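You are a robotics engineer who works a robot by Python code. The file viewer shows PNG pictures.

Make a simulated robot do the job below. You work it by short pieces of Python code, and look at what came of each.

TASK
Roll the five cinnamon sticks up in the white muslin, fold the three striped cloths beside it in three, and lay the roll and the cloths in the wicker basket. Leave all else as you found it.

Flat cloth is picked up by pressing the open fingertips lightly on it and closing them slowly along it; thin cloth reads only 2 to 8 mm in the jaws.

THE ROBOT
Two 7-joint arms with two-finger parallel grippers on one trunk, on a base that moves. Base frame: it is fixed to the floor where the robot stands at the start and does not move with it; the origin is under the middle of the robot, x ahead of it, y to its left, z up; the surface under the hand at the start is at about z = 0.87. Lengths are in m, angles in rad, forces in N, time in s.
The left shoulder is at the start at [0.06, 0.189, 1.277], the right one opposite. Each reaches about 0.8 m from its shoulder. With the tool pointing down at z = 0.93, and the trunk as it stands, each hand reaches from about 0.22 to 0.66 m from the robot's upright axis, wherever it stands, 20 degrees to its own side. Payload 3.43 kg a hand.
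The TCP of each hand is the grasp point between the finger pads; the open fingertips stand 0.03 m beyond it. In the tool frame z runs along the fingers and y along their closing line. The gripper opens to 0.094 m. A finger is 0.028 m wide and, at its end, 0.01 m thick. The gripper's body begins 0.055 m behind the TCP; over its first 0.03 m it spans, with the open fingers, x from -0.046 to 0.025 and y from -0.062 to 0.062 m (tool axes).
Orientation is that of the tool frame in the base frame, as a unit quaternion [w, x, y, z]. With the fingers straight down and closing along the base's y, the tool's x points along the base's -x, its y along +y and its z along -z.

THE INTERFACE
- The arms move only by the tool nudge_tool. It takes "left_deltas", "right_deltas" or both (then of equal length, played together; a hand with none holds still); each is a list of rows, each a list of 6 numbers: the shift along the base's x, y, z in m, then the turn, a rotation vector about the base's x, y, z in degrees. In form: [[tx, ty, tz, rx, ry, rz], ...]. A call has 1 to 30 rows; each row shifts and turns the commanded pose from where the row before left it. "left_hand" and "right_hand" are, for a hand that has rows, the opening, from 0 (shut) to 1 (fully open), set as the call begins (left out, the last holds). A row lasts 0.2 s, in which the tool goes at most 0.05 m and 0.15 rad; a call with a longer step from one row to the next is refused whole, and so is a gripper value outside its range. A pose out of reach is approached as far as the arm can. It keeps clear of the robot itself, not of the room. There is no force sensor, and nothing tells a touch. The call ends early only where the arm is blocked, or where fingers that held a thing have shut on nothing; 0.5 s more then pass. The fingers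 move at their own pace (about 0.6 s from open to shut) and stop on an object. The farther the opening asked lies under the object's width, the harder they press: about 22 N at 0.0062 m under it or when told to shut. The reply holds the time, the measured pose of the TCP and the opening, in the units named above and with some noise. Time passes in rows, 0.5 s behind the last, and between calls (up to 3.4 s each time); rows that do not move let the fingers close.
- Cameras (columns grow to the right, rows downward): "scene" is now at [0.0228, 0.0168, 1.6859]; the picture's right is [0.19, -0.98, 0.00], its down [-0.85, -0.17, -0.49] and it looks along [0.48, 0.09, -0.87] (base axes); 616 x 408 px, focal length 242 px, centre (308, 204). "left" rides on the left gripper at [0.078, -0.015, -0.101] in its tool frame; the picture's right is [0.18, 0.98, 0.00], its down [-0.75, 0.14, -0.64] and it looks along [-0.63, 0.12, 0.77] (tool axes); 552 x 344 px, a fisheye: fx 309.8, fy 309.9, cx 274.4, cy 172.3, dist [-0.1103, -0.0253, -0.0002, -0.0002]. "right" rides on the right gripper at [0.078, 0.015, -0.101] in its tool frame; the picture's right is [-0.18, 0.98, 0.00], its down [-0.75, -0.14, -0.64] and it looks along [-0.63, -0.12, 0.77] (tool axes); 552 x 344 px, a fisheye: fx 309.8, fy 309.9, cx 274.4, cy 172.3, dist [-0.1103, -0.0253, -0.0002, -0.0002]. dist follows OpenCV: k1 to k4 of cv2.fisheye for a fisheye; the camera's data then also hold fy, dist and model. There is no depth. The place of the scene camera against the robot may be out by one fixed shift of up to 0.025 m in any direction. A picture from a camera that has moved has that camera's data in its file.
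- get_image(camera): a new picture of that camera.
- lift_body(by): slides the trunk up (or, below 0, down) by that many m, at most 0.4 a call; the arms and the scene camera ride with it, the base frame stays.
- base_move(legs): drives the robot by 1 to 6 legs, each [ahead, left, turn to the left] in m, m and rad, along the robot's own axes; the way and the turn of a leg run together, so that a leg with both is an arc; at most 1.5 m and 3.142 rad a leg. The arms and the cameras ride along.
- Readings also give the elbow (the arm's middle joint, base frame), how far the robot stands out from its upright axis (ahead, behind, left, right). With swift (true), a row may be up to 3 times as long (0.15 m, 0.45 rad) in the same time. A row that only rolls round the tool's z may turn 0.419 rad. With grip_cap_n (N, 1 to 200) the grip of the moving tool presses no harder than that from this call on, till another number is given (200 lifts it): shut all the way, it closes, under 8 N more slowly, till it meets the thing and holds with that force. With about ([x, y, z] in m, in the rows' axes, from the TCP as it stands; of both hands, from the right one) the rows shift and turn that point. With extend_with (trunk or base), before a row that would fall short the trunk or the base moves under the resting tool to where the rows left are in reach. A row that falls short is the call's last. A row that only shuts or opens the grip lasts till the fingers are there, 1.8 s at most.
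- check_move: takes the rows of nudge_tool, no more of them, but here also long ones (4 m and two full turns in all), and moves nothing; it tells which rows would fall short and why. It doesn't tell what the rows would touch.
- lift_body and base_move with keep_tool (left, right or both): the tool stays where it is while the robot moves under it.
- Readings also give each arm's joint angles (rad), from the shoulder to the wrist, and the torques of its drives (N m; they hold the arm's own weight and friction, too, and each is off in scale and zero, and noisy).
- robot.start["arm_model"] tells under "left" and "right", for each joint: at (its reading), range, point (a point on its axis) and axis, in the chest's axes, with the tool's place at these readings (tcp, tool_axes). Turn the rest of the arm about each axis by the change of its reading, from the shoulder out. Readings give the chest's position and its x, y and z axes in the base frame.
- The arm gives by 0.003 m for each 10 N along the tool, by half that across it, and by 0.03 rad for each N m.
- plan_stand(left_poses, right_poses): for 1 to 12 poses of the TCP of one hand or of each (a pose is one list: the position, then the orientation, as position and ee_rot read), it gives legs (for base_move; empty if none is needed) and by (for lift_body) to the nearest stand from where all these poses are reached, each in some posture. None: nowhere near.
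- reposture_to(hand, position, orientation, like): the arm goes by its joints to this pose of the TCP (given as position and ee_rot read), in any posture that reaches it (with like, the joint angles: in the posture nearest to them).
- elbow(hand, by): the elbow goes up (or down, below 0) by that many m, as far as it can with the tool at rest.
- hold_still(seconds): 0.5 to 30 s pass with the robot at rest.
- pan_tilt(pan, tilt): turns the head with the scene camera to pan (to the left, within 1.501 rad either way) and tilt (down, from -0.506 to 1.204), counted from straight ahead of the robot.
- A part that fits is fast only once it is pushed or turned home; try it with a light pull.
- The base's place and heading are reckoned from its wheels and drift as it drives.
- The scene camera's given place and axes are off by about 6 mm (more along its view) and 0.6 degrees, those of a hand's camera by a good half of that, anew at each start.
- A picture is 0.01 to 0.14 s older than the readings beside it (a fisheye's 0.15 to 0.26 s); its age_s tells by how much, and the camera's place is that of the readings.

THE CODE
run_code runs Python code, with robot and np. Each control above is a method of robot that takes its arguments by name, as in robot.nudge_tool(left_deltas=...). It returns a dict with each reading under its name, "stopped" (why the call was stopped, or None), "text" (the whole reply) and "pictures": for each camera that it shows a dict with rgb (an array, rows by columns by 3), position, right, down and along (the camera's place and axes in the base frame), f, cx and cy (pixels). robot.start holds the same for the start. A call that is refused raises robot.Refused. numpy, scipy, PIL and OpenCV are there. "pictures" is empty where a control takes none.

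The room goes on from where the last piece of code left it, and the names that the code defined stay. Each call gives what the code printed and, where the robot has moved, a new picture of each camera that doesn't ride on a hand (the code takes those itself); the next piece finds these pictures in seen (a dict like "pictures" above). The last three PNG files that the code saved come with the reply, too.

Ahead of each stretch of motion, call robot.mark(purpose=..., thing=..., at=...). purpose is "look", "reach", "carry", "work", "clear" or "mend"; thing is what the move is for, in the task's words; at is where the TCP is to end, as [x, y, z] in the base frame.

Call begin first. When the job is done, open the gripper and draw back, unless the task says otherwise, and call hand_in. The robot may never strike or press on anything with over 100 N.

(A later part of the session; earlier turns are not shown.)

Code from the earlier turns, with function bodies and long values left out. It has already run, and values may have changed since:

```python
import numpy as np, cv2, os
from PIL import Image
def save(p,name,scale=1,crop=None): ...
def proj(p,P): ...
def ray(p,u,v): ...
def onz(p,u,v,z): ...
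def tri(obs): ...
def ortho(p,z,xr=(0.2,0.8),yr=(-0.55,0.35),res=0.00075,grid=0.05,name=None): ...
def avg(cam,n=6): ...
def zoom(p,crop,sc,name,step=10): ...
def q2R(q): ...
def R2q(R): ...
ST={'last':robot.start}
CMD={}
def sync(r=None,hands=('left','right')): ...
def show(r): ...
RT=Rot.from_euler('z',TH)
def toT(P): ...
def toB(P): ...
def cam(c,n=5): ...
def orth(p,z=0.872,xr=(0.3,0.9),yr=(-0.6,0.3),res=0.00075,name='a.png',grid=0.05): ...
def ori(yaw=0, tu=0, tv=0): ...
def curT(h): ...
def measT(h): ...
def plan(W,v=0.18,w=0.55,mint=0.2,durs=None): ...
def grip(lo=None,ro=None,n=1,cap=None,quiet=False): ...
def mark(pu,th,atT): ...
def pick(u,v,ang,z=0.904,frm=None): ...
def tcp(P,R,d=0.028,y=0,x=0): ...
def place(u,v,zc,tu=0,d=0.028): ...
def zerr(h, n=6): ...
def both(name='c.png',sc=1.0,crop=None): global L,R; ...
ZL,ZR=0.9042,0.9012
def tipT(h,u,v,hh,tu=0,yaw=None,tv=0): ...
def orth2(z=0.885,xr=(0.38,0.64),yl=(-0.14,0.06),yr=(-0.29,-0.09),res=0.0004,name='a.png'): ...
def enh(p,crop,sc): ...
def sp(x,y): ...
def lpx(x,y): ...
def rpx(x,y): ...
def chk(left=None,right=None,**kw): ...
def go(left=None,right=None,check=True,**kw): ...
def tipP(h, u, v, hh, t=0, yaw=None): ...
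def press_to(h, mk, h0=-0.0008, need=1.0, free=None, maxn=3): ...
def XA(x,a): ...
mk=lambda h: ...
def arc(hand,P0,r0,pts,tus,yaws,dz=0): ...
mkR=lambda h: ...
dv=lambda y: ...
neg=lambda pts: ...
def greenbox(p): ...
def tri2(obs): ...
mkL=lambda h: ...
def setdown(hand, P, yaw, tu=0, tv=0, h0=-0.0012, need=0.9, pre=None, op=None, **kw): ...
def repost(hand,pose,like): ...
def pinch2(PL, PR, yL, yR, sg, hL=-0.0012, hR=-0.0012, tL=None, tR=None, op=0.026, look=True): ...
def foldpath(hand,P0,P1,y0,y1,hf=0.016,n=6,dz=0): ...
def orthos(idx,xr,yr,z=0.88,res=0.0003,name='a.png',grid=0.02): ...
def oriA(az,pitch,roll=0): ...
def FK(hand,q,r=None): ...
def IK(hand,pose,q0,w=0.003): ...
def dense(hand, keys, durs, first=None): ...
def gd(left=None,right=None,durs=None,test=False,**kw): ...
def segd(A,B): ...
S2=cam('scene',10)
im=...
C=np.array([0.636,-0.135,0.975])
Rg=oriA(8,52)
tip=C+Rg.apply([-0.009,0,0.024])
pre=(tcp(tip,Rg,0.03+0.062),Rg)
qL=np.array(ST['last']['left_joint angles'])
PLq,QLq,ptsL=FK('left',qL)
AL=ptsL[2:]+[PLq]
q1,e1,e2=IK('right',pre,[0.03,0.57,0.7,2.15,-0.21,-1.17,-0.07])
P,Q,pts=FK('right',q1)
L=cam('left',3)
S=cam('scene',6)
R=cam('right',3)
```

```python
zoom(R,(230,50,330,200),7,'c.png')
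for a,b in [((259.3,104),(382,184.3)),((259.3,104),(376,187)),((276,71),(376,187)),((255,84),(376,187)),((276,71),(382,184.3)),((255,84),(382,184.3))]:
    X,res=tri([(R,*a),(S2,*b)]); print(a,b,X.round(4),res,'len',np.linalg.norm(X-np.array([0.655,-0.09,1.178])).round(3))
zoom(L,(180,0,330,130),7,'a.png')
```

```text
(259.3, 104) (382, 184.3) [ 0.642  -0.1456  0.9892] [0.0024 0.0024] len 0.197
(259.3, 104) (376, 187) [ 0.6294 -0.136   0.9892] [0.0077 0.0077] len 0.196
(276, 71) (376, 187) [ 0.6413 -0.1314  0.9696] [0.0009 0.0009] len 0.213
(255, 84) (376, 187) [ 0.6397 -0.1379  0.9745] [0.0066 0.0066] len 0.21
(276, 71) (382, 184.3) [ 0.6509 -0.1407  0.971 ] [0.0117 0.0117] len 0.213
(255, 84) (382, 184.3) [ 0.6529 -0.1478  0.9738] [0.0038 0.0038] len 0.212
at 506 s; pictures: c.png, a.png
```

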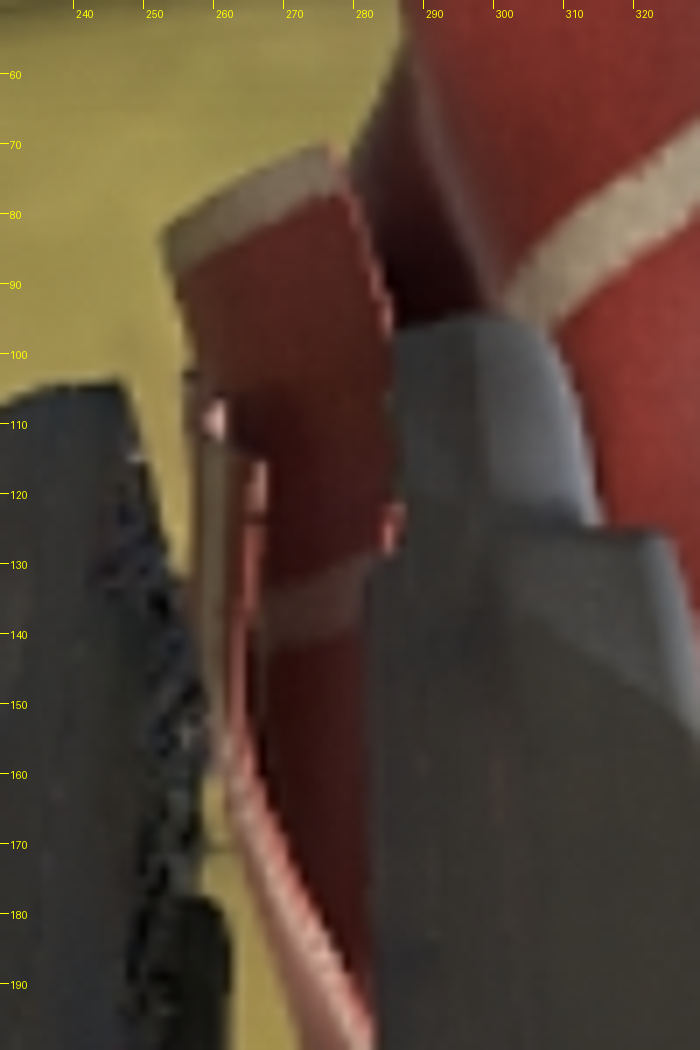

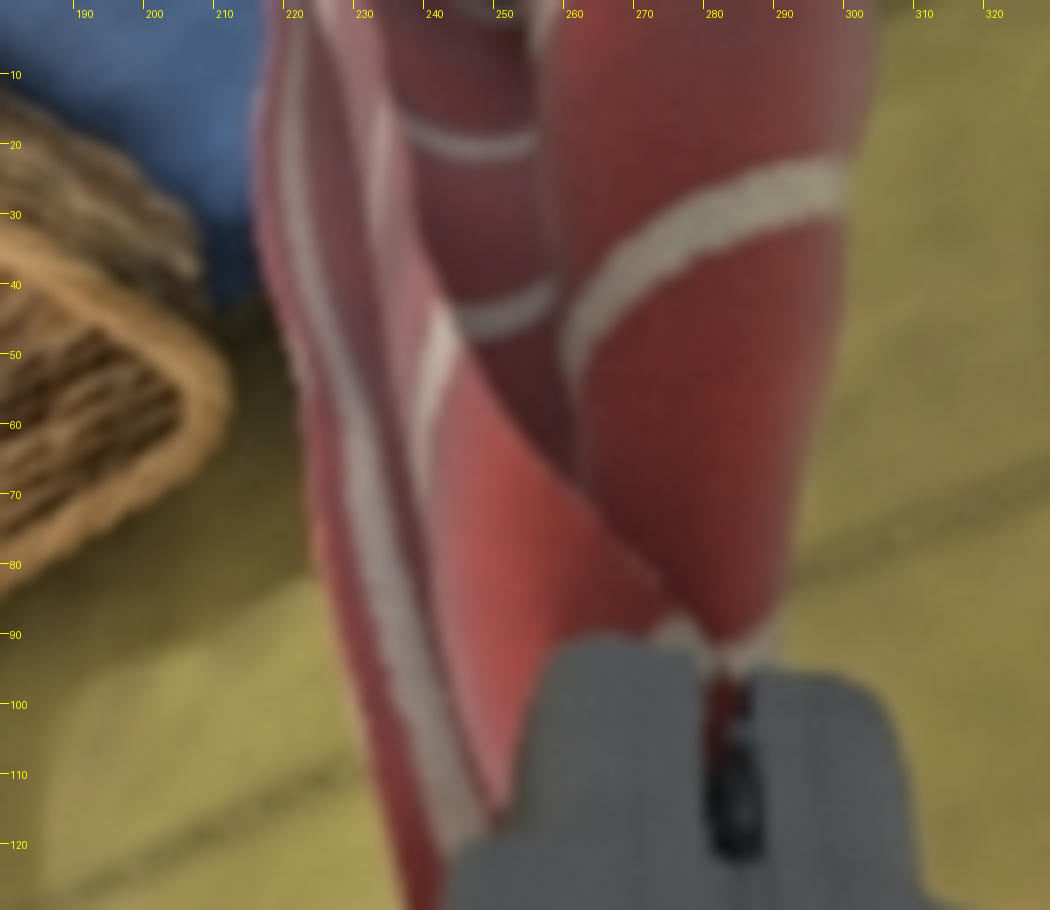

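```python
Pn,Rn=toT(CMD['right'][0]),RT.inv()*CMD['right'][1]
tf=lambda X: Rn.inv().apply(X-Pn)
for x in (0.008,0.011,0.014):
    print(x,[proj(R,Pn+Rn.apply([x,y,0.03])).round(1) for y in (-0.008,0.008)])
for b in [(382,184.3),(381.5,184),(383.5,182.5),(383.5,181)]:
    X,res=tri([(R,266.5,113.5),(S2,*b)]); print('A',b,X.round(4),res,tf(X).round(4),proj(L,X).round(0))
X,res=tri([(R,276,71),(S2,376,187)]); print('B',X.round(4),tf(X).round(4),proj(L,X).round(0))
# A hem seen by both hand cameras: left-camera hem points against the right camera's picture
for px in [(218,0),(216,20),(218,40),(222,60)]:
    print(px,[(z,proj(R,onz(L,*px,z)).round(0).tolist(),onz(L,*px,z)[:2].round(3).tolist()) for z in (1.0,1.02,1.04,1.06,1.09)])
```

```text
0.008 [array([253.1, 112.1]), array([286.1, 106.8])]
0.011 [array([251.7, 106.8]), array([285. , 101.4])]
0.014 [array([250.4, 101.3]), array([284. ,  95.8])]
A (382, 184.3) [ 0.6362 -0.1431  0.9968] [0.0032 0.0032] [-0.0076 -0.008   0.0538] [213. -24.]
A (381.5, 184) [ 0.6377 -0.1423  0.9963] [0.0024 0.0024] [-0.0082 -0.0074  0.0554] [214. -24.]
A (383.5, 182.5) [ 0.6443 -0.1453  0.9962] [0.0058 0.0058] [-0.0119 -0.0114  0.0603] [216. -19.]
A (383.5, 181) [ 0.6516 -0.1453  0.995 ] [0.0059 0.0059] [-0.0154 -0.0124  0.0667] [221. -16.]
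B [ 0.6413 -0.1314  0.9696] [0.0098 0.0029 0.0758] [228. -38.]
(218, 0) [(1.0, [238.0, 131.0], [0.664, -0.16]), (1.02, [258.0, 158.0], [0.655, -0.148]), (1.04, [282.0, 188.0], [0.645, -0.137]), (1.06, [307.0, 221.0], [0.635, -0.126]), (1.09, [346.0, 271.0], [0.621, -0.109])]
(216, 20) [(1.0, [211.0, 139.0], [0.685, -0.181]), (1.02, [231.0, 163.0], [0.674, -0.168]), (1.04, [253.0, 190.0], [0.663, -0.155]), (1.06, [278.0, 221.0], [0.652, -0.142]), (1.09, [318.0, 268.0], [0.635, -0.122])]
(218, 40) [(1.0, [193.0, 146.0], [0.711, -0.202]), (1.02, [210.0, 167.0], [0.698, -0.187]), (1.04, [231.0, 191.0], [0.685, -0.173]), (1.06, [254.0, 219.0], [0.671, -0.158]), (1.09, [294.0, 264.0], [0.651, -0.136])]
(222, 60) [(1.0, [179.0, 151.0], [0.742, -0.223]), (1.02, [195.0, 170.0], [0.726, -0.207]), (1.04, [213.0, 192.0], [0.71, -0.19]), (1.06, [234.0, 216.0], [0.695, -0.174]), (1.09, [272.0, 258.0], [0.671, -0.149])]
at 506 s; pictures: none, as the robot has not moved
```

```python
Rpre=R; Ppre=Pn.copy()
r=go(right=[(Ppre+Rn.apply([-0.019,-0.0155,0.008]),Rn)],ro=0.024,cap=20,durs=[0.6],quiet=True)
print(r['right_opening'],r['left_opening'])
R=cam('right',4); zoom(R,(220,30,340,180),7,'c.png')
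```

```text
0.0241 0.002
at 507 s; pictures: scene, c.png
```

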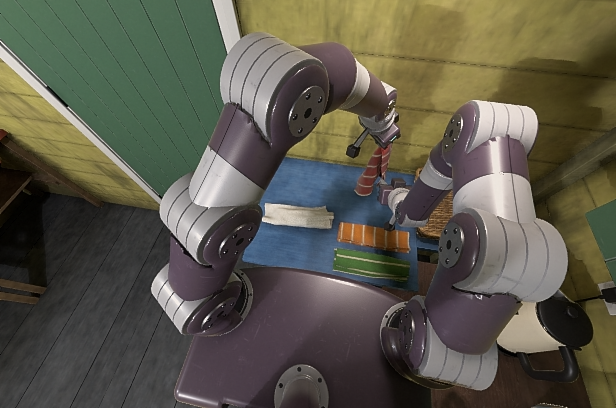

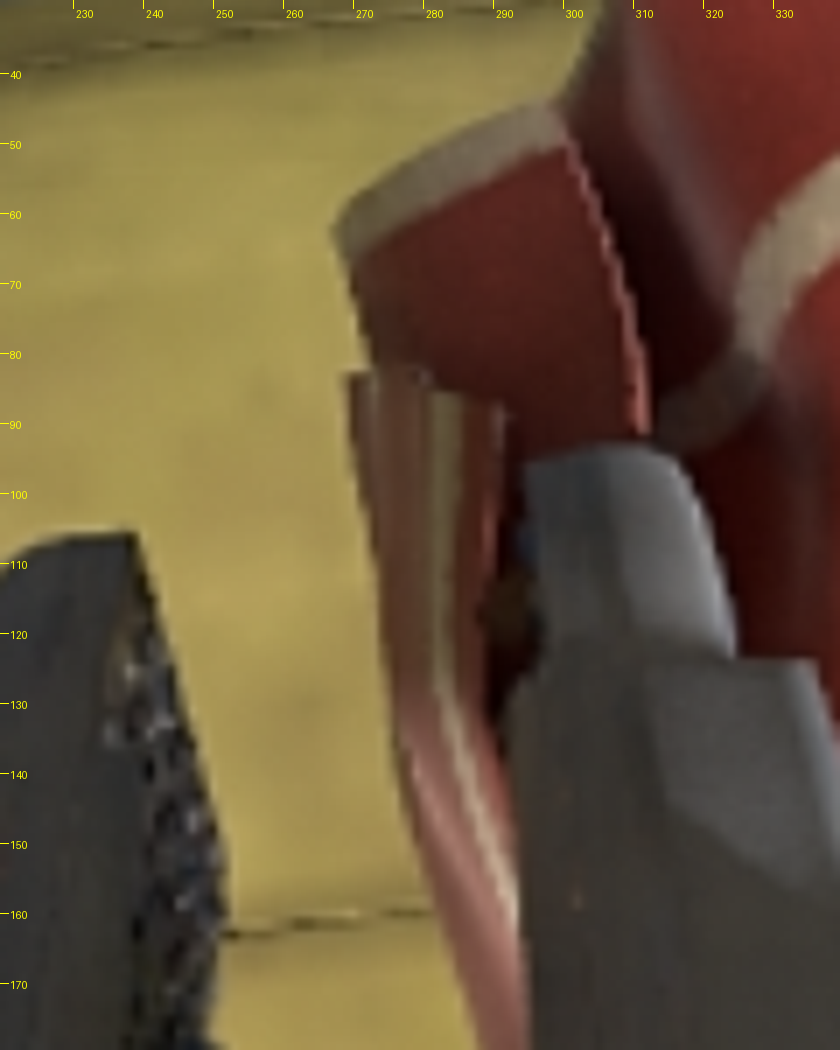

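```python
Pn=toT(CMD['right'][0]); R2nd=R
for nm,a,b in [('A corner',(267,115),(291,87.5)),('B corner',(276.5,70),(298,43.5)),('B fold',(252.5,83),(267,61)),('A bottom',(256,102),(269,83)),('A hem kink',(263,152),(288,130))]:
    X,res=tri([(Rpre,*a),(R,*b)]); print(nm,X.round(4),res,tf(X).round(4))
```

```text
A corner [ 0.6382 -0.1395  0.9968] [0.0004 0.0004] [0.0099 0.0107 0.0478]
B corner [ 0.6538 -0.1289  0.9649] [0.0004 0.0004] [0.0246 0.0191 0.0808]
B fold [ 0.7012 -0.1461  0.9578] [0.0002 0.0002] [ 0.0027 -0.0046  0.1203]
A bottom [ 0.7309 -0.1456  0.9676] [0.0003 0.0003] [-0.0231 -0.0082  0.1375]
A hem kink [ 0.6417 -0.1445  1.0181] [0.001 0.001] [-0.0086  0.0053  0.0369]
at 507 s; pictures: none, as the robot has not moved
```

```python
P1=Pn+Rn.apply([0,0.003,0.008]); P2=Pn+Rn.apply([0,0.003,0.036])
r=go(right=[(P1,Rn),(P2,Rn)],durs=[0.3,0.7],quiet=True)
R=cam('right',3); a=zoom(R,(220,30,340,180),6,'a.png')
P3=P2+Rn.apply([0,0.003,0])
r=go(right=[(P3,Rn)],ro=0,cap=15,durs=[1.0],quiet=True)
print(r['right_opening'],r['left_opening'])
R=cam('right',3); zoom(R,(200,0,380,200),5,'c.png')
```

```text
0.0058 0.002
at 511 s; pictures: scene, a.png, c.png
```

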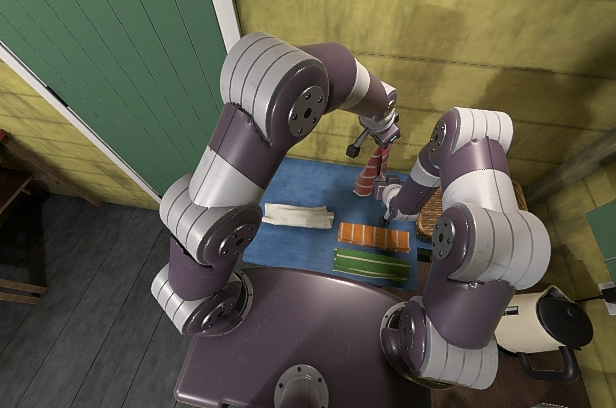

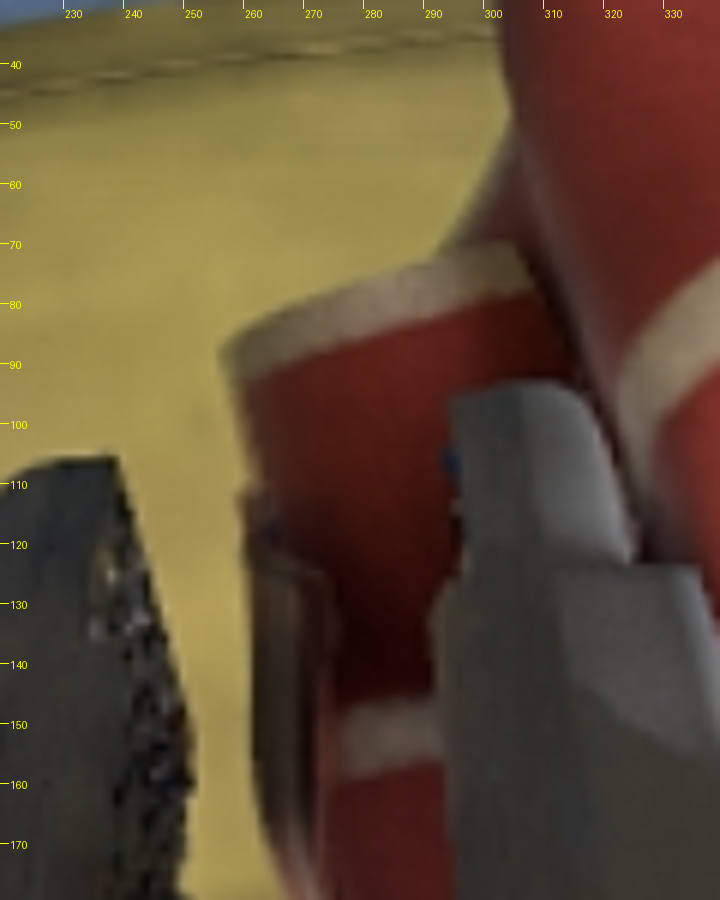

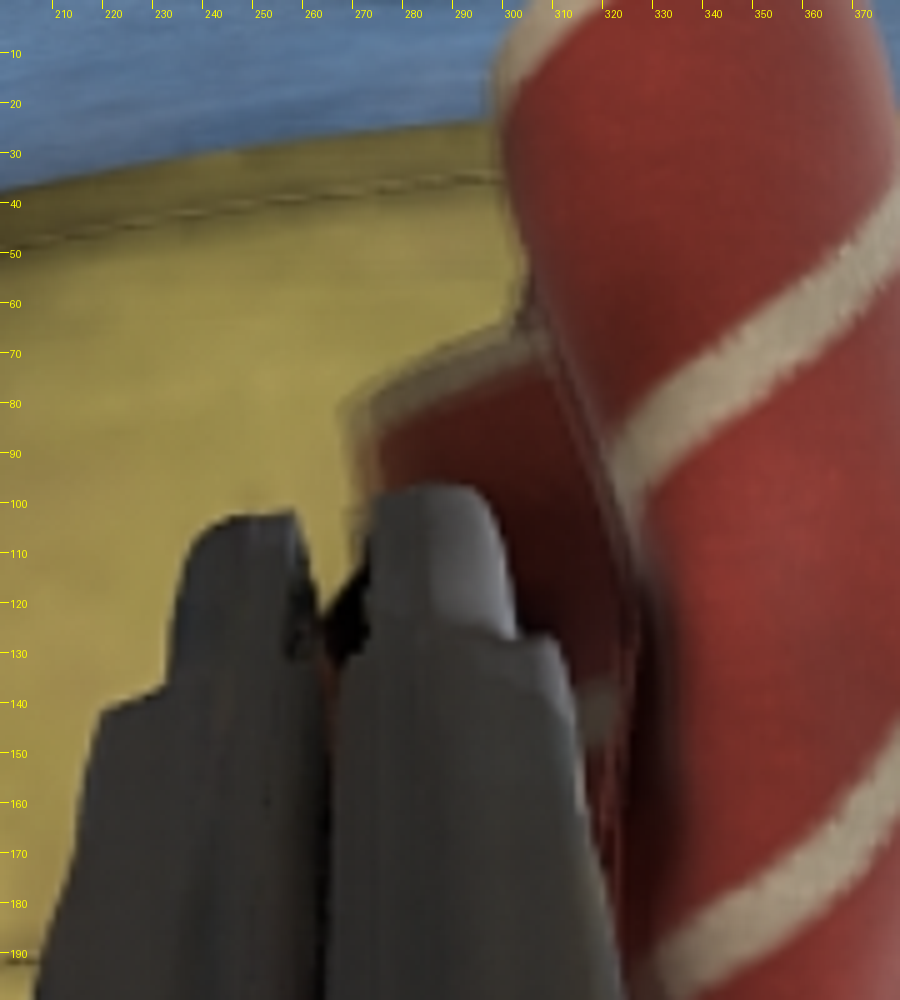

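```python
tp=P3+Rn.apply([0,0,0.03]); print(tp)
kl=[(0.655,-0.09,0.304,30,-46),(0.655,-0.07,0.30,29,-62),(0.652,-0.04,0.287,27,-80),(0.65,-0.026,0.275,25,-90)]
kr=[(tp[0],tp[1],tp[2]-0.8712,52,8),(0.65,-0.192,0.148,44,32),(0.648,-0.235,0.213,34,65),(0.65,-0.248,0.278,27,90)]
du=[1.2,1.2,1.2]
wl=dense('left',kl,du); wr=dense('right',kr,du)
print([round(float(np.linalg.norm(a[0]+a[1].apply([0,0,0.03])-b[0]-b[1].apply([0,0,0.03]))),3) for a,b in zip(wl,wr)])
if gd(kl,kr,du,test=True):
    mark('work','red striped cloth',wr[-1][0])
    r=gd(kl,kr,du,cap=15)
```

```text
[ 0.65907495 -0.14135039  0.99337033]
[0.191, 0.191, 0.192, 0.193, 0.195, 0.197, 0.199, 0.2, 0.202, 0.205, 0.208, 0.21, 0.211, 0.212, 0.215, 0.217, 0.22, 0.222]
t 519.1 stopped None
left [0.6363 0.0518 1.1766] err mm [-0.6 -0.3  0.2] deg [ 0.2 -0.   0.1] open 0.0022 q [-0.46  0.51  0.13  1.68 -0.01  0.38 -1.1 ] tau [-0.01, -12.38, -8.53, -6.55, -0.15, -0.32, 0.18]
right [ 0.6602 -0.1722  1.1757] err mm [-0.1 -0.1 -0.2] deg [ 0.2  0.2 -0.3] open 0.0058 q [ 0.15  0.35  0.22  1.87 -0.01  0.24 -1.71] tau [0.32, -9.92, -10.07, -4.49, -0.05, -0.61, 0.14]
at 519 s; pictures: scene
```

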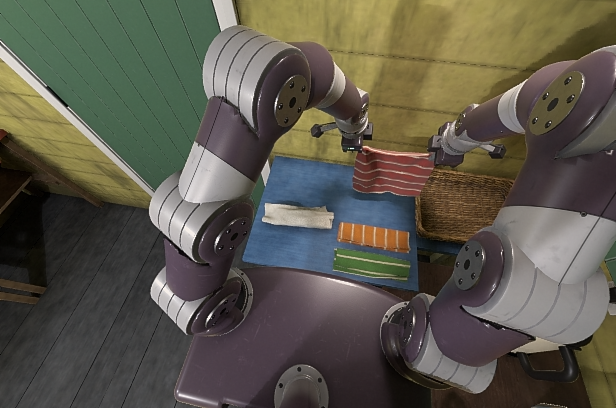

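```python
both('c.png',1.6)
S=cam('scene',5); zoom(S,(300,90,480,260),6,'b.png')
```

```text
at 524 s; pictures: c.png, b.png
```

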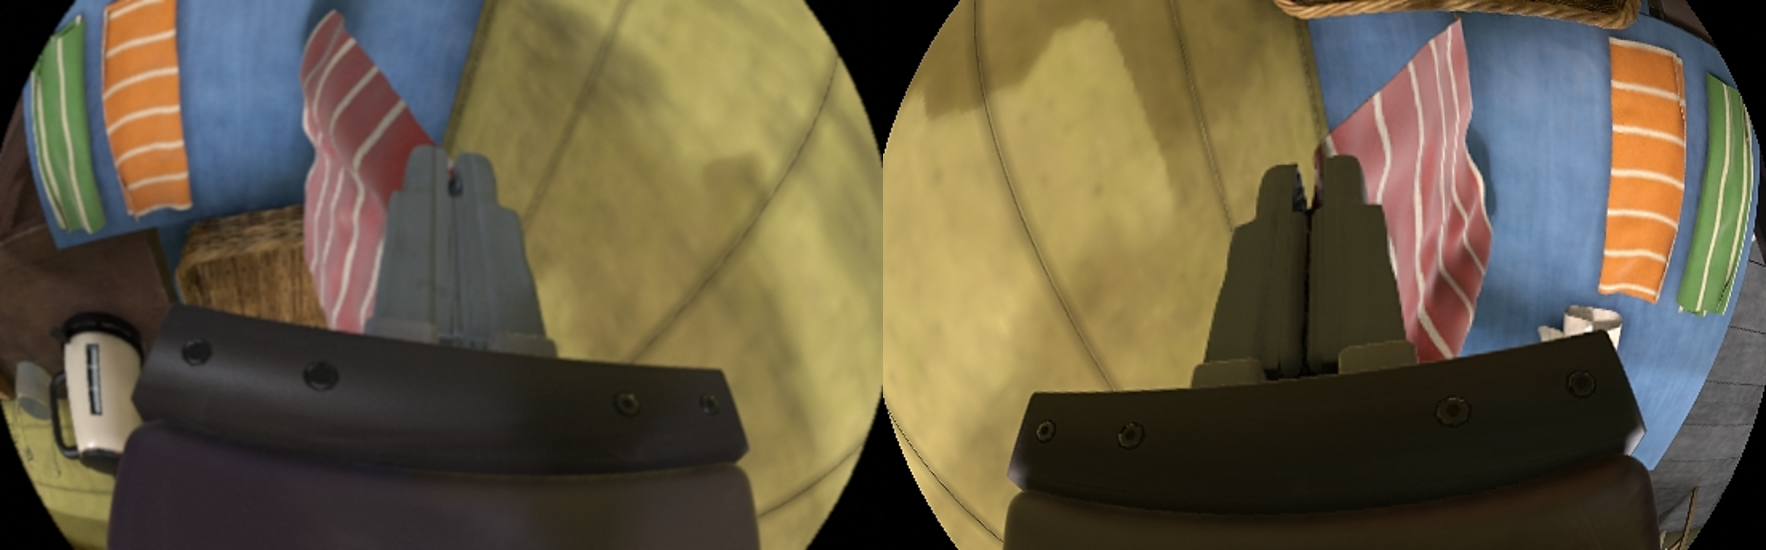

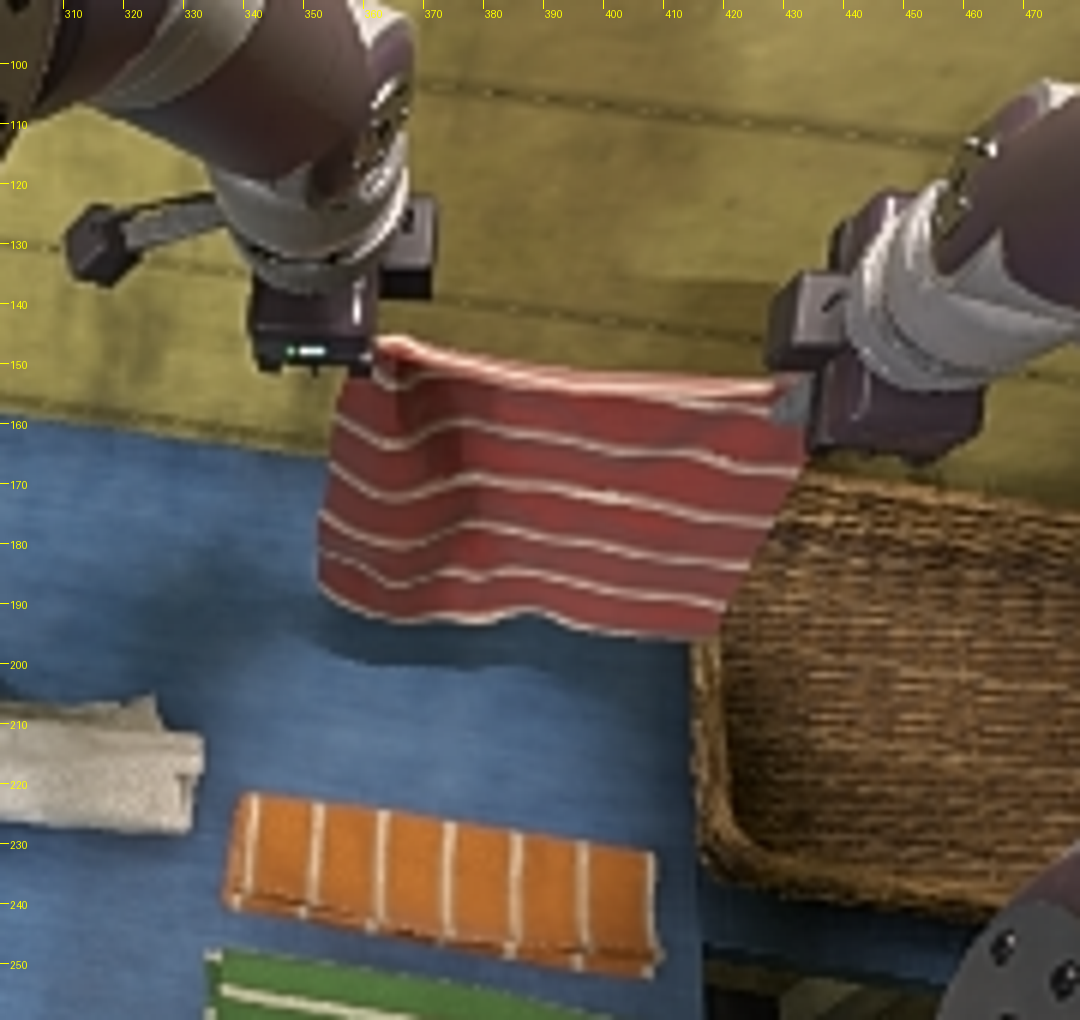

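```python
zoom(L,(170,0,290,110),7,'a.png'); zoom(R,(270,0,400,110),7,'c.png')
print(tri([(L,209.5,6.5),(S,352.5,186.5)]),tri([(R,359.5,11),(S,418,196)]))
for px in [(365,192.5),(388,191.5),(402,195)]: print(onz(S,*px,0.915).round(3))
```

```text
(array([ 0.65911637, -0.0517118 ,  0.92255651]), array([0.0031, 0.0031])) (array([ 0.64430845, -0.28263767,  0.95246146]), array([0.0023, 0.0023]))
[ 0.648 -0.104  0.915]
[ 0.668 -0.189  0.915]
[ 0.662 -0.241  0.915]
at 524 s; pictures: a.png, c.png
```

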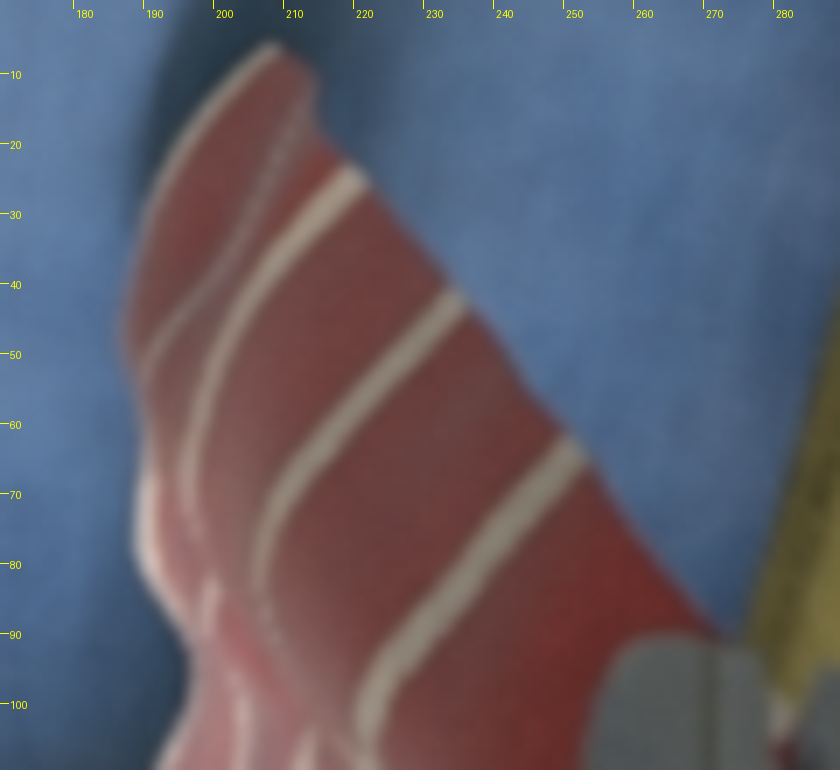

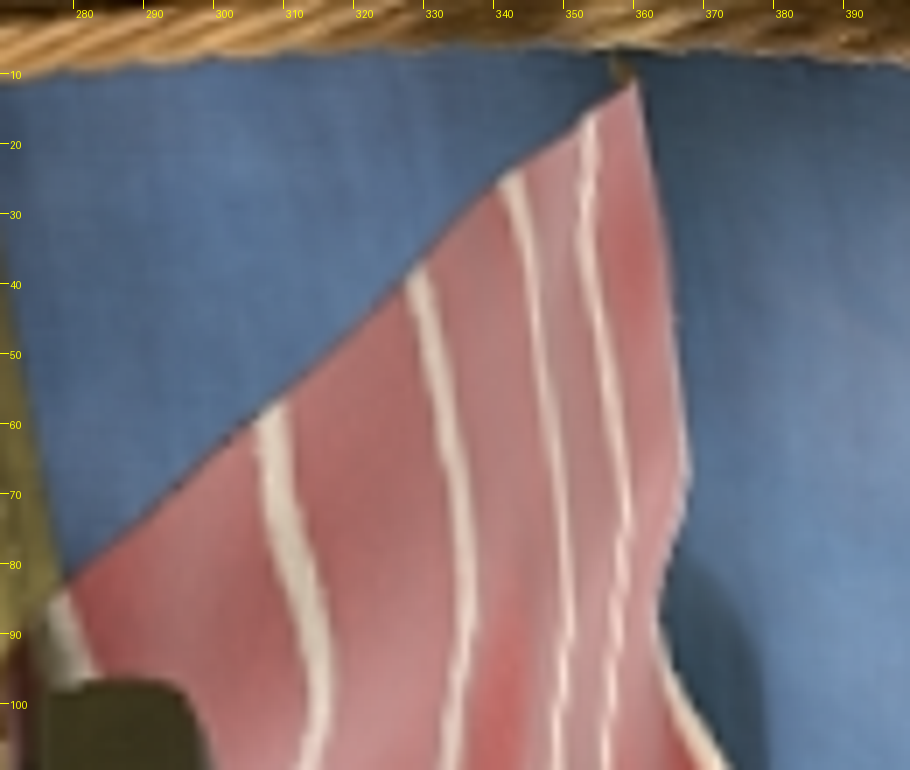

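```python
kl=[(0.65,-0.026,0.275,25,-90),(0.615,-0.012,0.272,20,-90),(0.565,-0.008,0.262,15,-90)]
kr=[(0.65,-0.248,0.278,27,90),(0.615,-0.235,0.266,21,90),(0.565,-0.233,0.246,15,90)]
mark('carry','red striped cloth',[0.56,-0.233,ZR+0.246])
r=gd(kl,kr,[1.0,1.4],cap=15)
```

```text
t 527.4 stopped None
left [0.5542 0.0586 1.1647] err mm [-0.9 -0.4 -0.5] deg [0.2 0.1 0.1] open 0.002 q [-0.5   0.38  0.18  1.86 -0.01  0.46 -1.05] tau [0.19, -10.17, -7.9, -6.12, -0.01, -0.17, 0.14]
right [ 0.5802 -0.1672  1.1463] err mm [ 0.2 -0.   0.1] deg [ 0.2  0.1 -0.1] open 0.0058 q [ 0.15  0.26  0.26  2.02  0.    0.32 -1.73] tau [0.3, -8.16, -9.33, -3.9, -0.01, -0.37, 0.08]
at 528 s; pictures: scene
```

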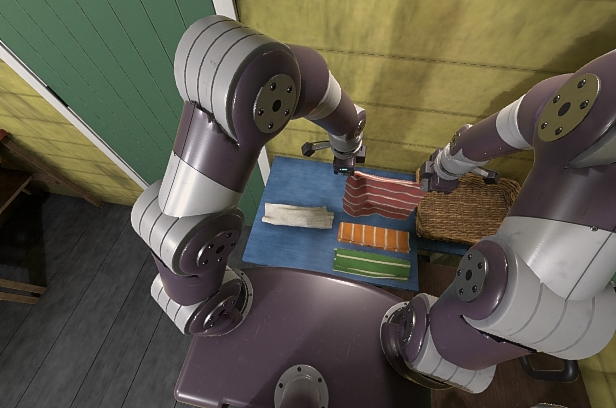

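```python
both('c.png',1.6)
S=cam('scene',5); zoom(S,(300,110,460,260),6,'b.png')
```

```text
at 532 s; pictures: c.png, b.png
```

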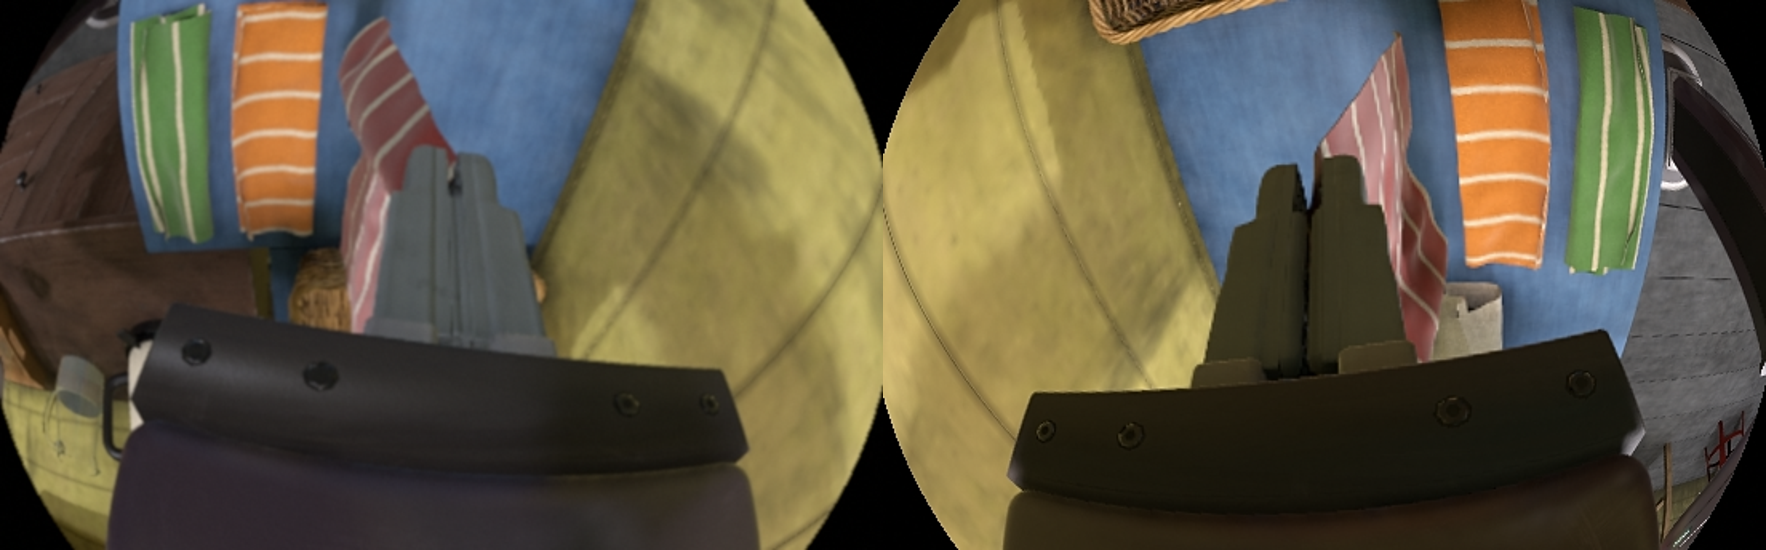

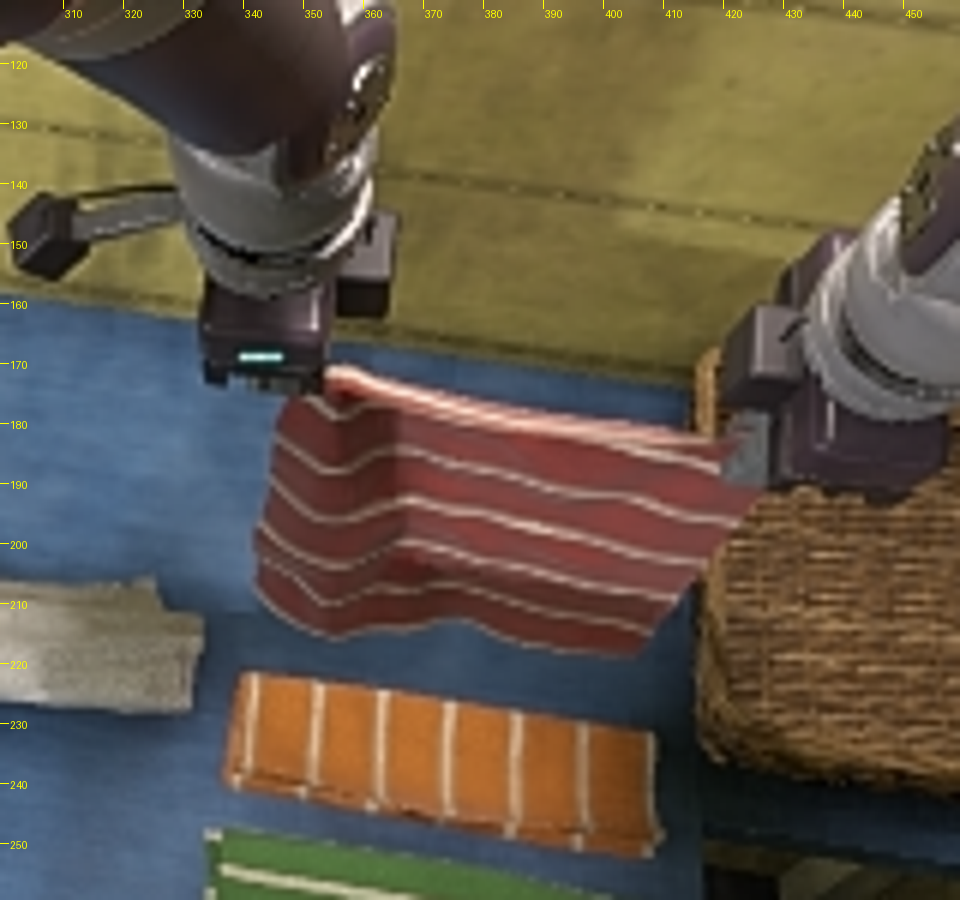

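```python
print(tri([(L,241,10.5),(S,342,207.5)]),tri([(R,322,20),(S,406,218.5)]))
kl=[(0.565,-0.008,0.262,15,-90),(0.578,-0.008,0.226,15,-90),(0.63,-0.010,0.176,16,-90),(0.688,-0.013,0.135,17,-90)]
kr=[(0.565,-0.233,0.246,15,90),(0.576,-0.233,0.211,15,90),(0.622,-0.235,0.165,15,90),(0.673,-0.238,0.131,14,90)]
mark('work','red striped cloth',[0.666,-0.236,ZR+0.131])
r=gd(kl,kr,[0.6,0.8,1.0],cap=15)
both('c.png',1.6)
S=cam('scene',5); zoom(S,(300,110,460,260),6,'b.png')
a=np.array(orth(L,z=0.876,xr=(0.50,0.76),yr=(-0.29,0.04),res=0.0004,name=None,grid=0.02)); b=np.array(orth(R,z=0.873,xr=(0.50,0.76),yr=(-0.29,0.04),res=0.0004,name=None,grid=0.02))
Image.fromarray(np.hstack([a,b])).save('a.png')
```

```text
(array([ 0.57527625, -0.02447418,  0.89906048]), array([0.0028, 0.0028])) (array([ 0.5618319 , -0.25062994,  0.92253113]), array([0.0013, 0.0013]))
t 535.0 stopped None
left [0.6763 0.0669 1.0371] err mm [-0.4 -0.6 -0.8] deg [0.3 0.  0.3] open 0.002 q [-0.4   0.91  0.17  1.37 -0.02  0.39 -1.14] tau [-0.02, -15.78, -8.87, -5.48, -0.13, -0.31, 0.19]
right [ 0.6881 -0.1603  1.0308] err mm [-0.3 -0.2 -0.5] deg [-0.1  0.1 -0.1] open 0.0058 q [ 0.12  0.78  0.26  1.54 -0.01  0.32 -1.69] tau [0.28, -12.38, -10.52, -3.69, -0.07, -0.36, 0.11]
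at 538 s; pictures: scene, c.png, b.png, a.png
```

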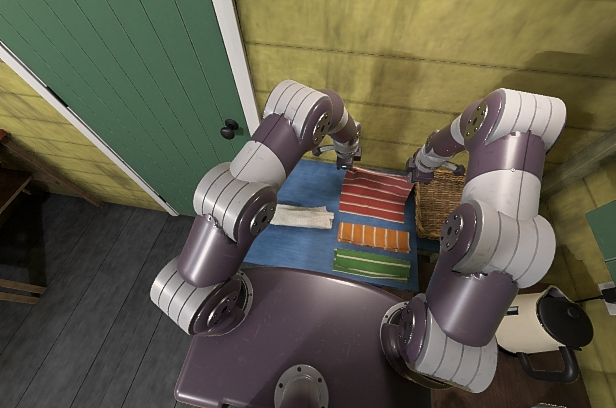

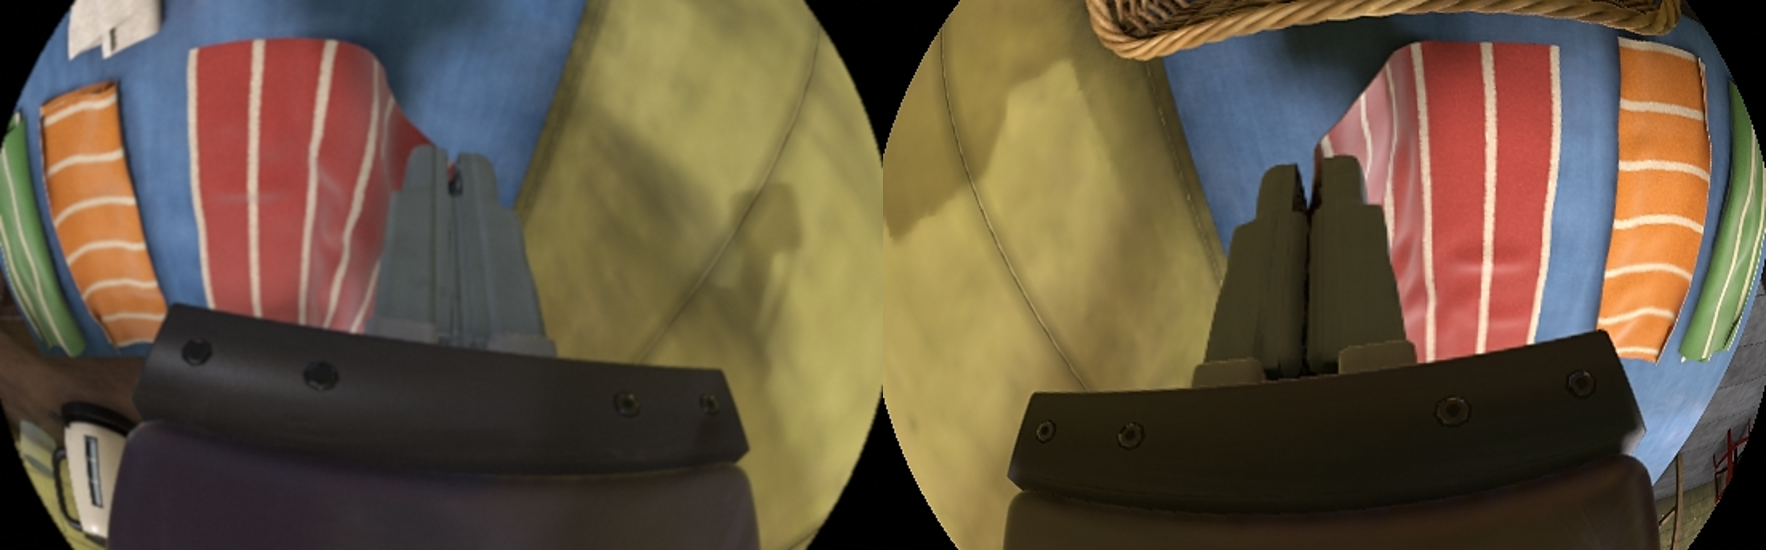

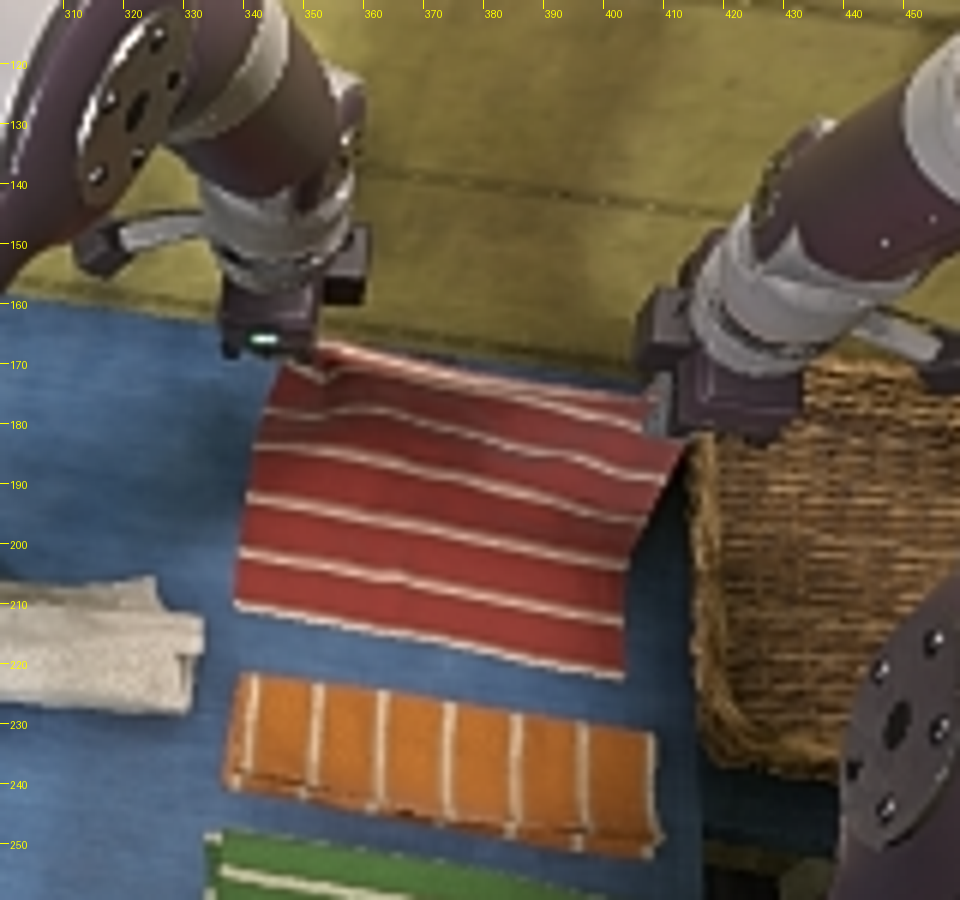

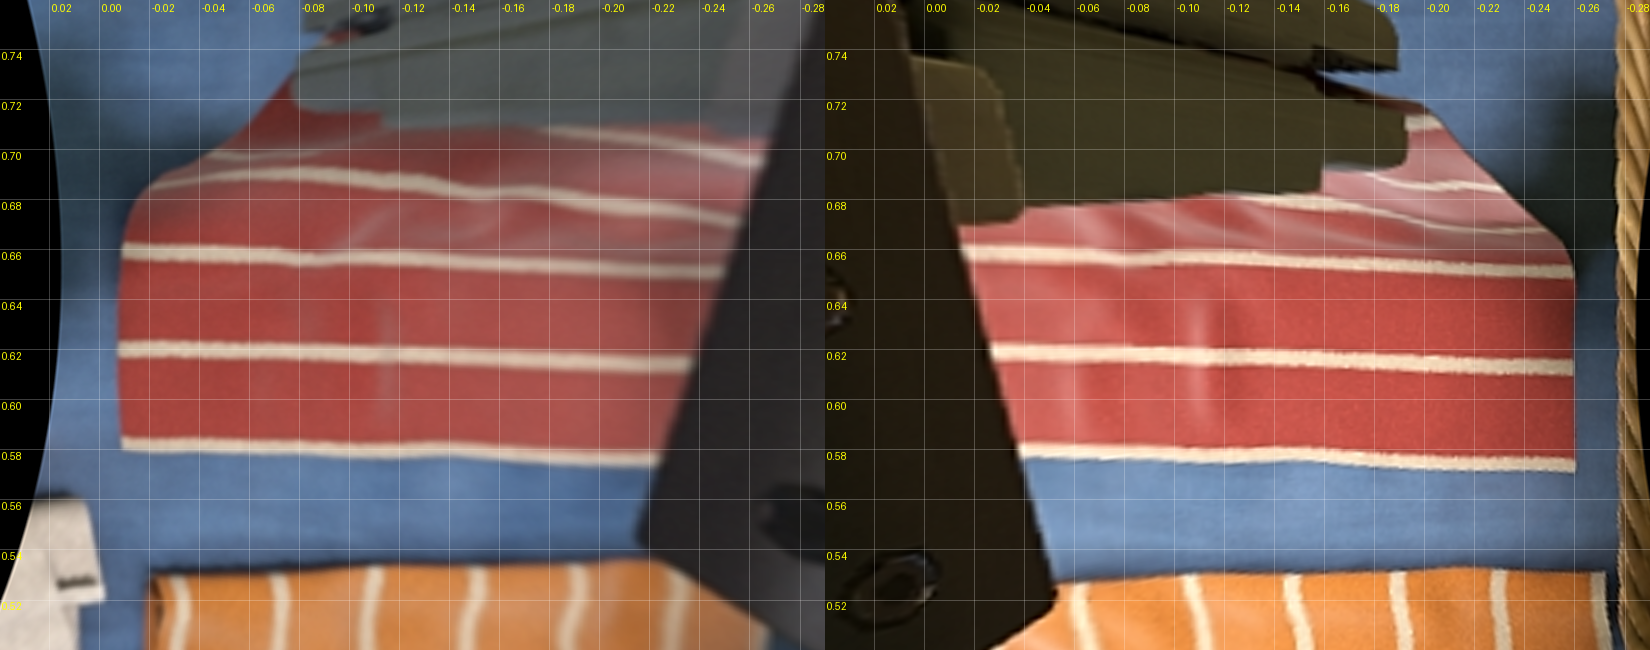

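```python
NL,NR=0.579,0.571
kl=[(0.688,-0.013,0.135,17,-90),(NL+0.140,-0.014,0.098,16,-90),(NL+0.154,-0.015,0.068,14,-90),(NL+0.138,-0.015,0.040,7,-90),(NL+0.108,-0.015,0.015,0,-90)]
kr=[(0.673,-0.238,0.131,14,90),(NR+0.136,-0.241,0.093,12,90),(NR+0.151,-0.243,0.064,9,90),(NR+0.139,-0.244,0.038,4,90),(NR+0.114,-0.244,0.015,0,90)]
mark('work','red striped cloth',[NR+0.114,-0.244,ZR+0.015])
r=gd(kl,kr,[0.6,0.6,0.6,0.8],cap=15)
both('c.png',1.6)
def ab(xr,yr,zl=0.876,zr=0.873,res=0.0004,name='a.png',grid=0.02):
    a=np.array(orth(L,z=zl,xr=xr,yr=yr,res=res,name=None,grid=grid)); b=np.array(orth(R,z=zr,xr=xr,yr=yr,res=res,name=None,grid=grid))
    Image.fromarray(np.hstack([a,b])).save(name)
S=cam('scene',5); zoom(S,(300,130,460,260),6,'b.png')
a=np.array(orth(L,z=0.88,xr=(0.56,0.78),yr=(-0.12,0.04),res=0.00025,name=None,grid=0.02)); b=np.array(orth(R,z=0.877,xr=(0.56,0.78),yr=(-0.29,-0.13),res=0.00025,name=None,grid=0.02))
Image.fromarray(np.hstack([a,b])).save('a.png')
```

```text
t 541.8 stopped None
left [0.684  0.0622 0.9184] err mm [-0.3 -0.7 -0.8] deg [0.2 0.  0.1] open 0.002 q [-0.41  1.49 -0.01  0.78 -0.    0.88 -1.15] tau [0.15, -17.84, -9.4, -5.98, -0.07, 0.07, 0.16]
right [ 0.7084 -0.1648  0.9154] err mm [ 0.2  0.1 -0.8] deg [ 0.3  0.2 -0.2] open 0.0058 q [ 0.14  1.29  0.13  1.05  0.01  0.67 -1.72] tau [1.0, -15.82, -10.87, -3.48, 0.01, -0.03, 0.12]
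at 545 s; pictures: scene, c.png, b.png, a.png
```

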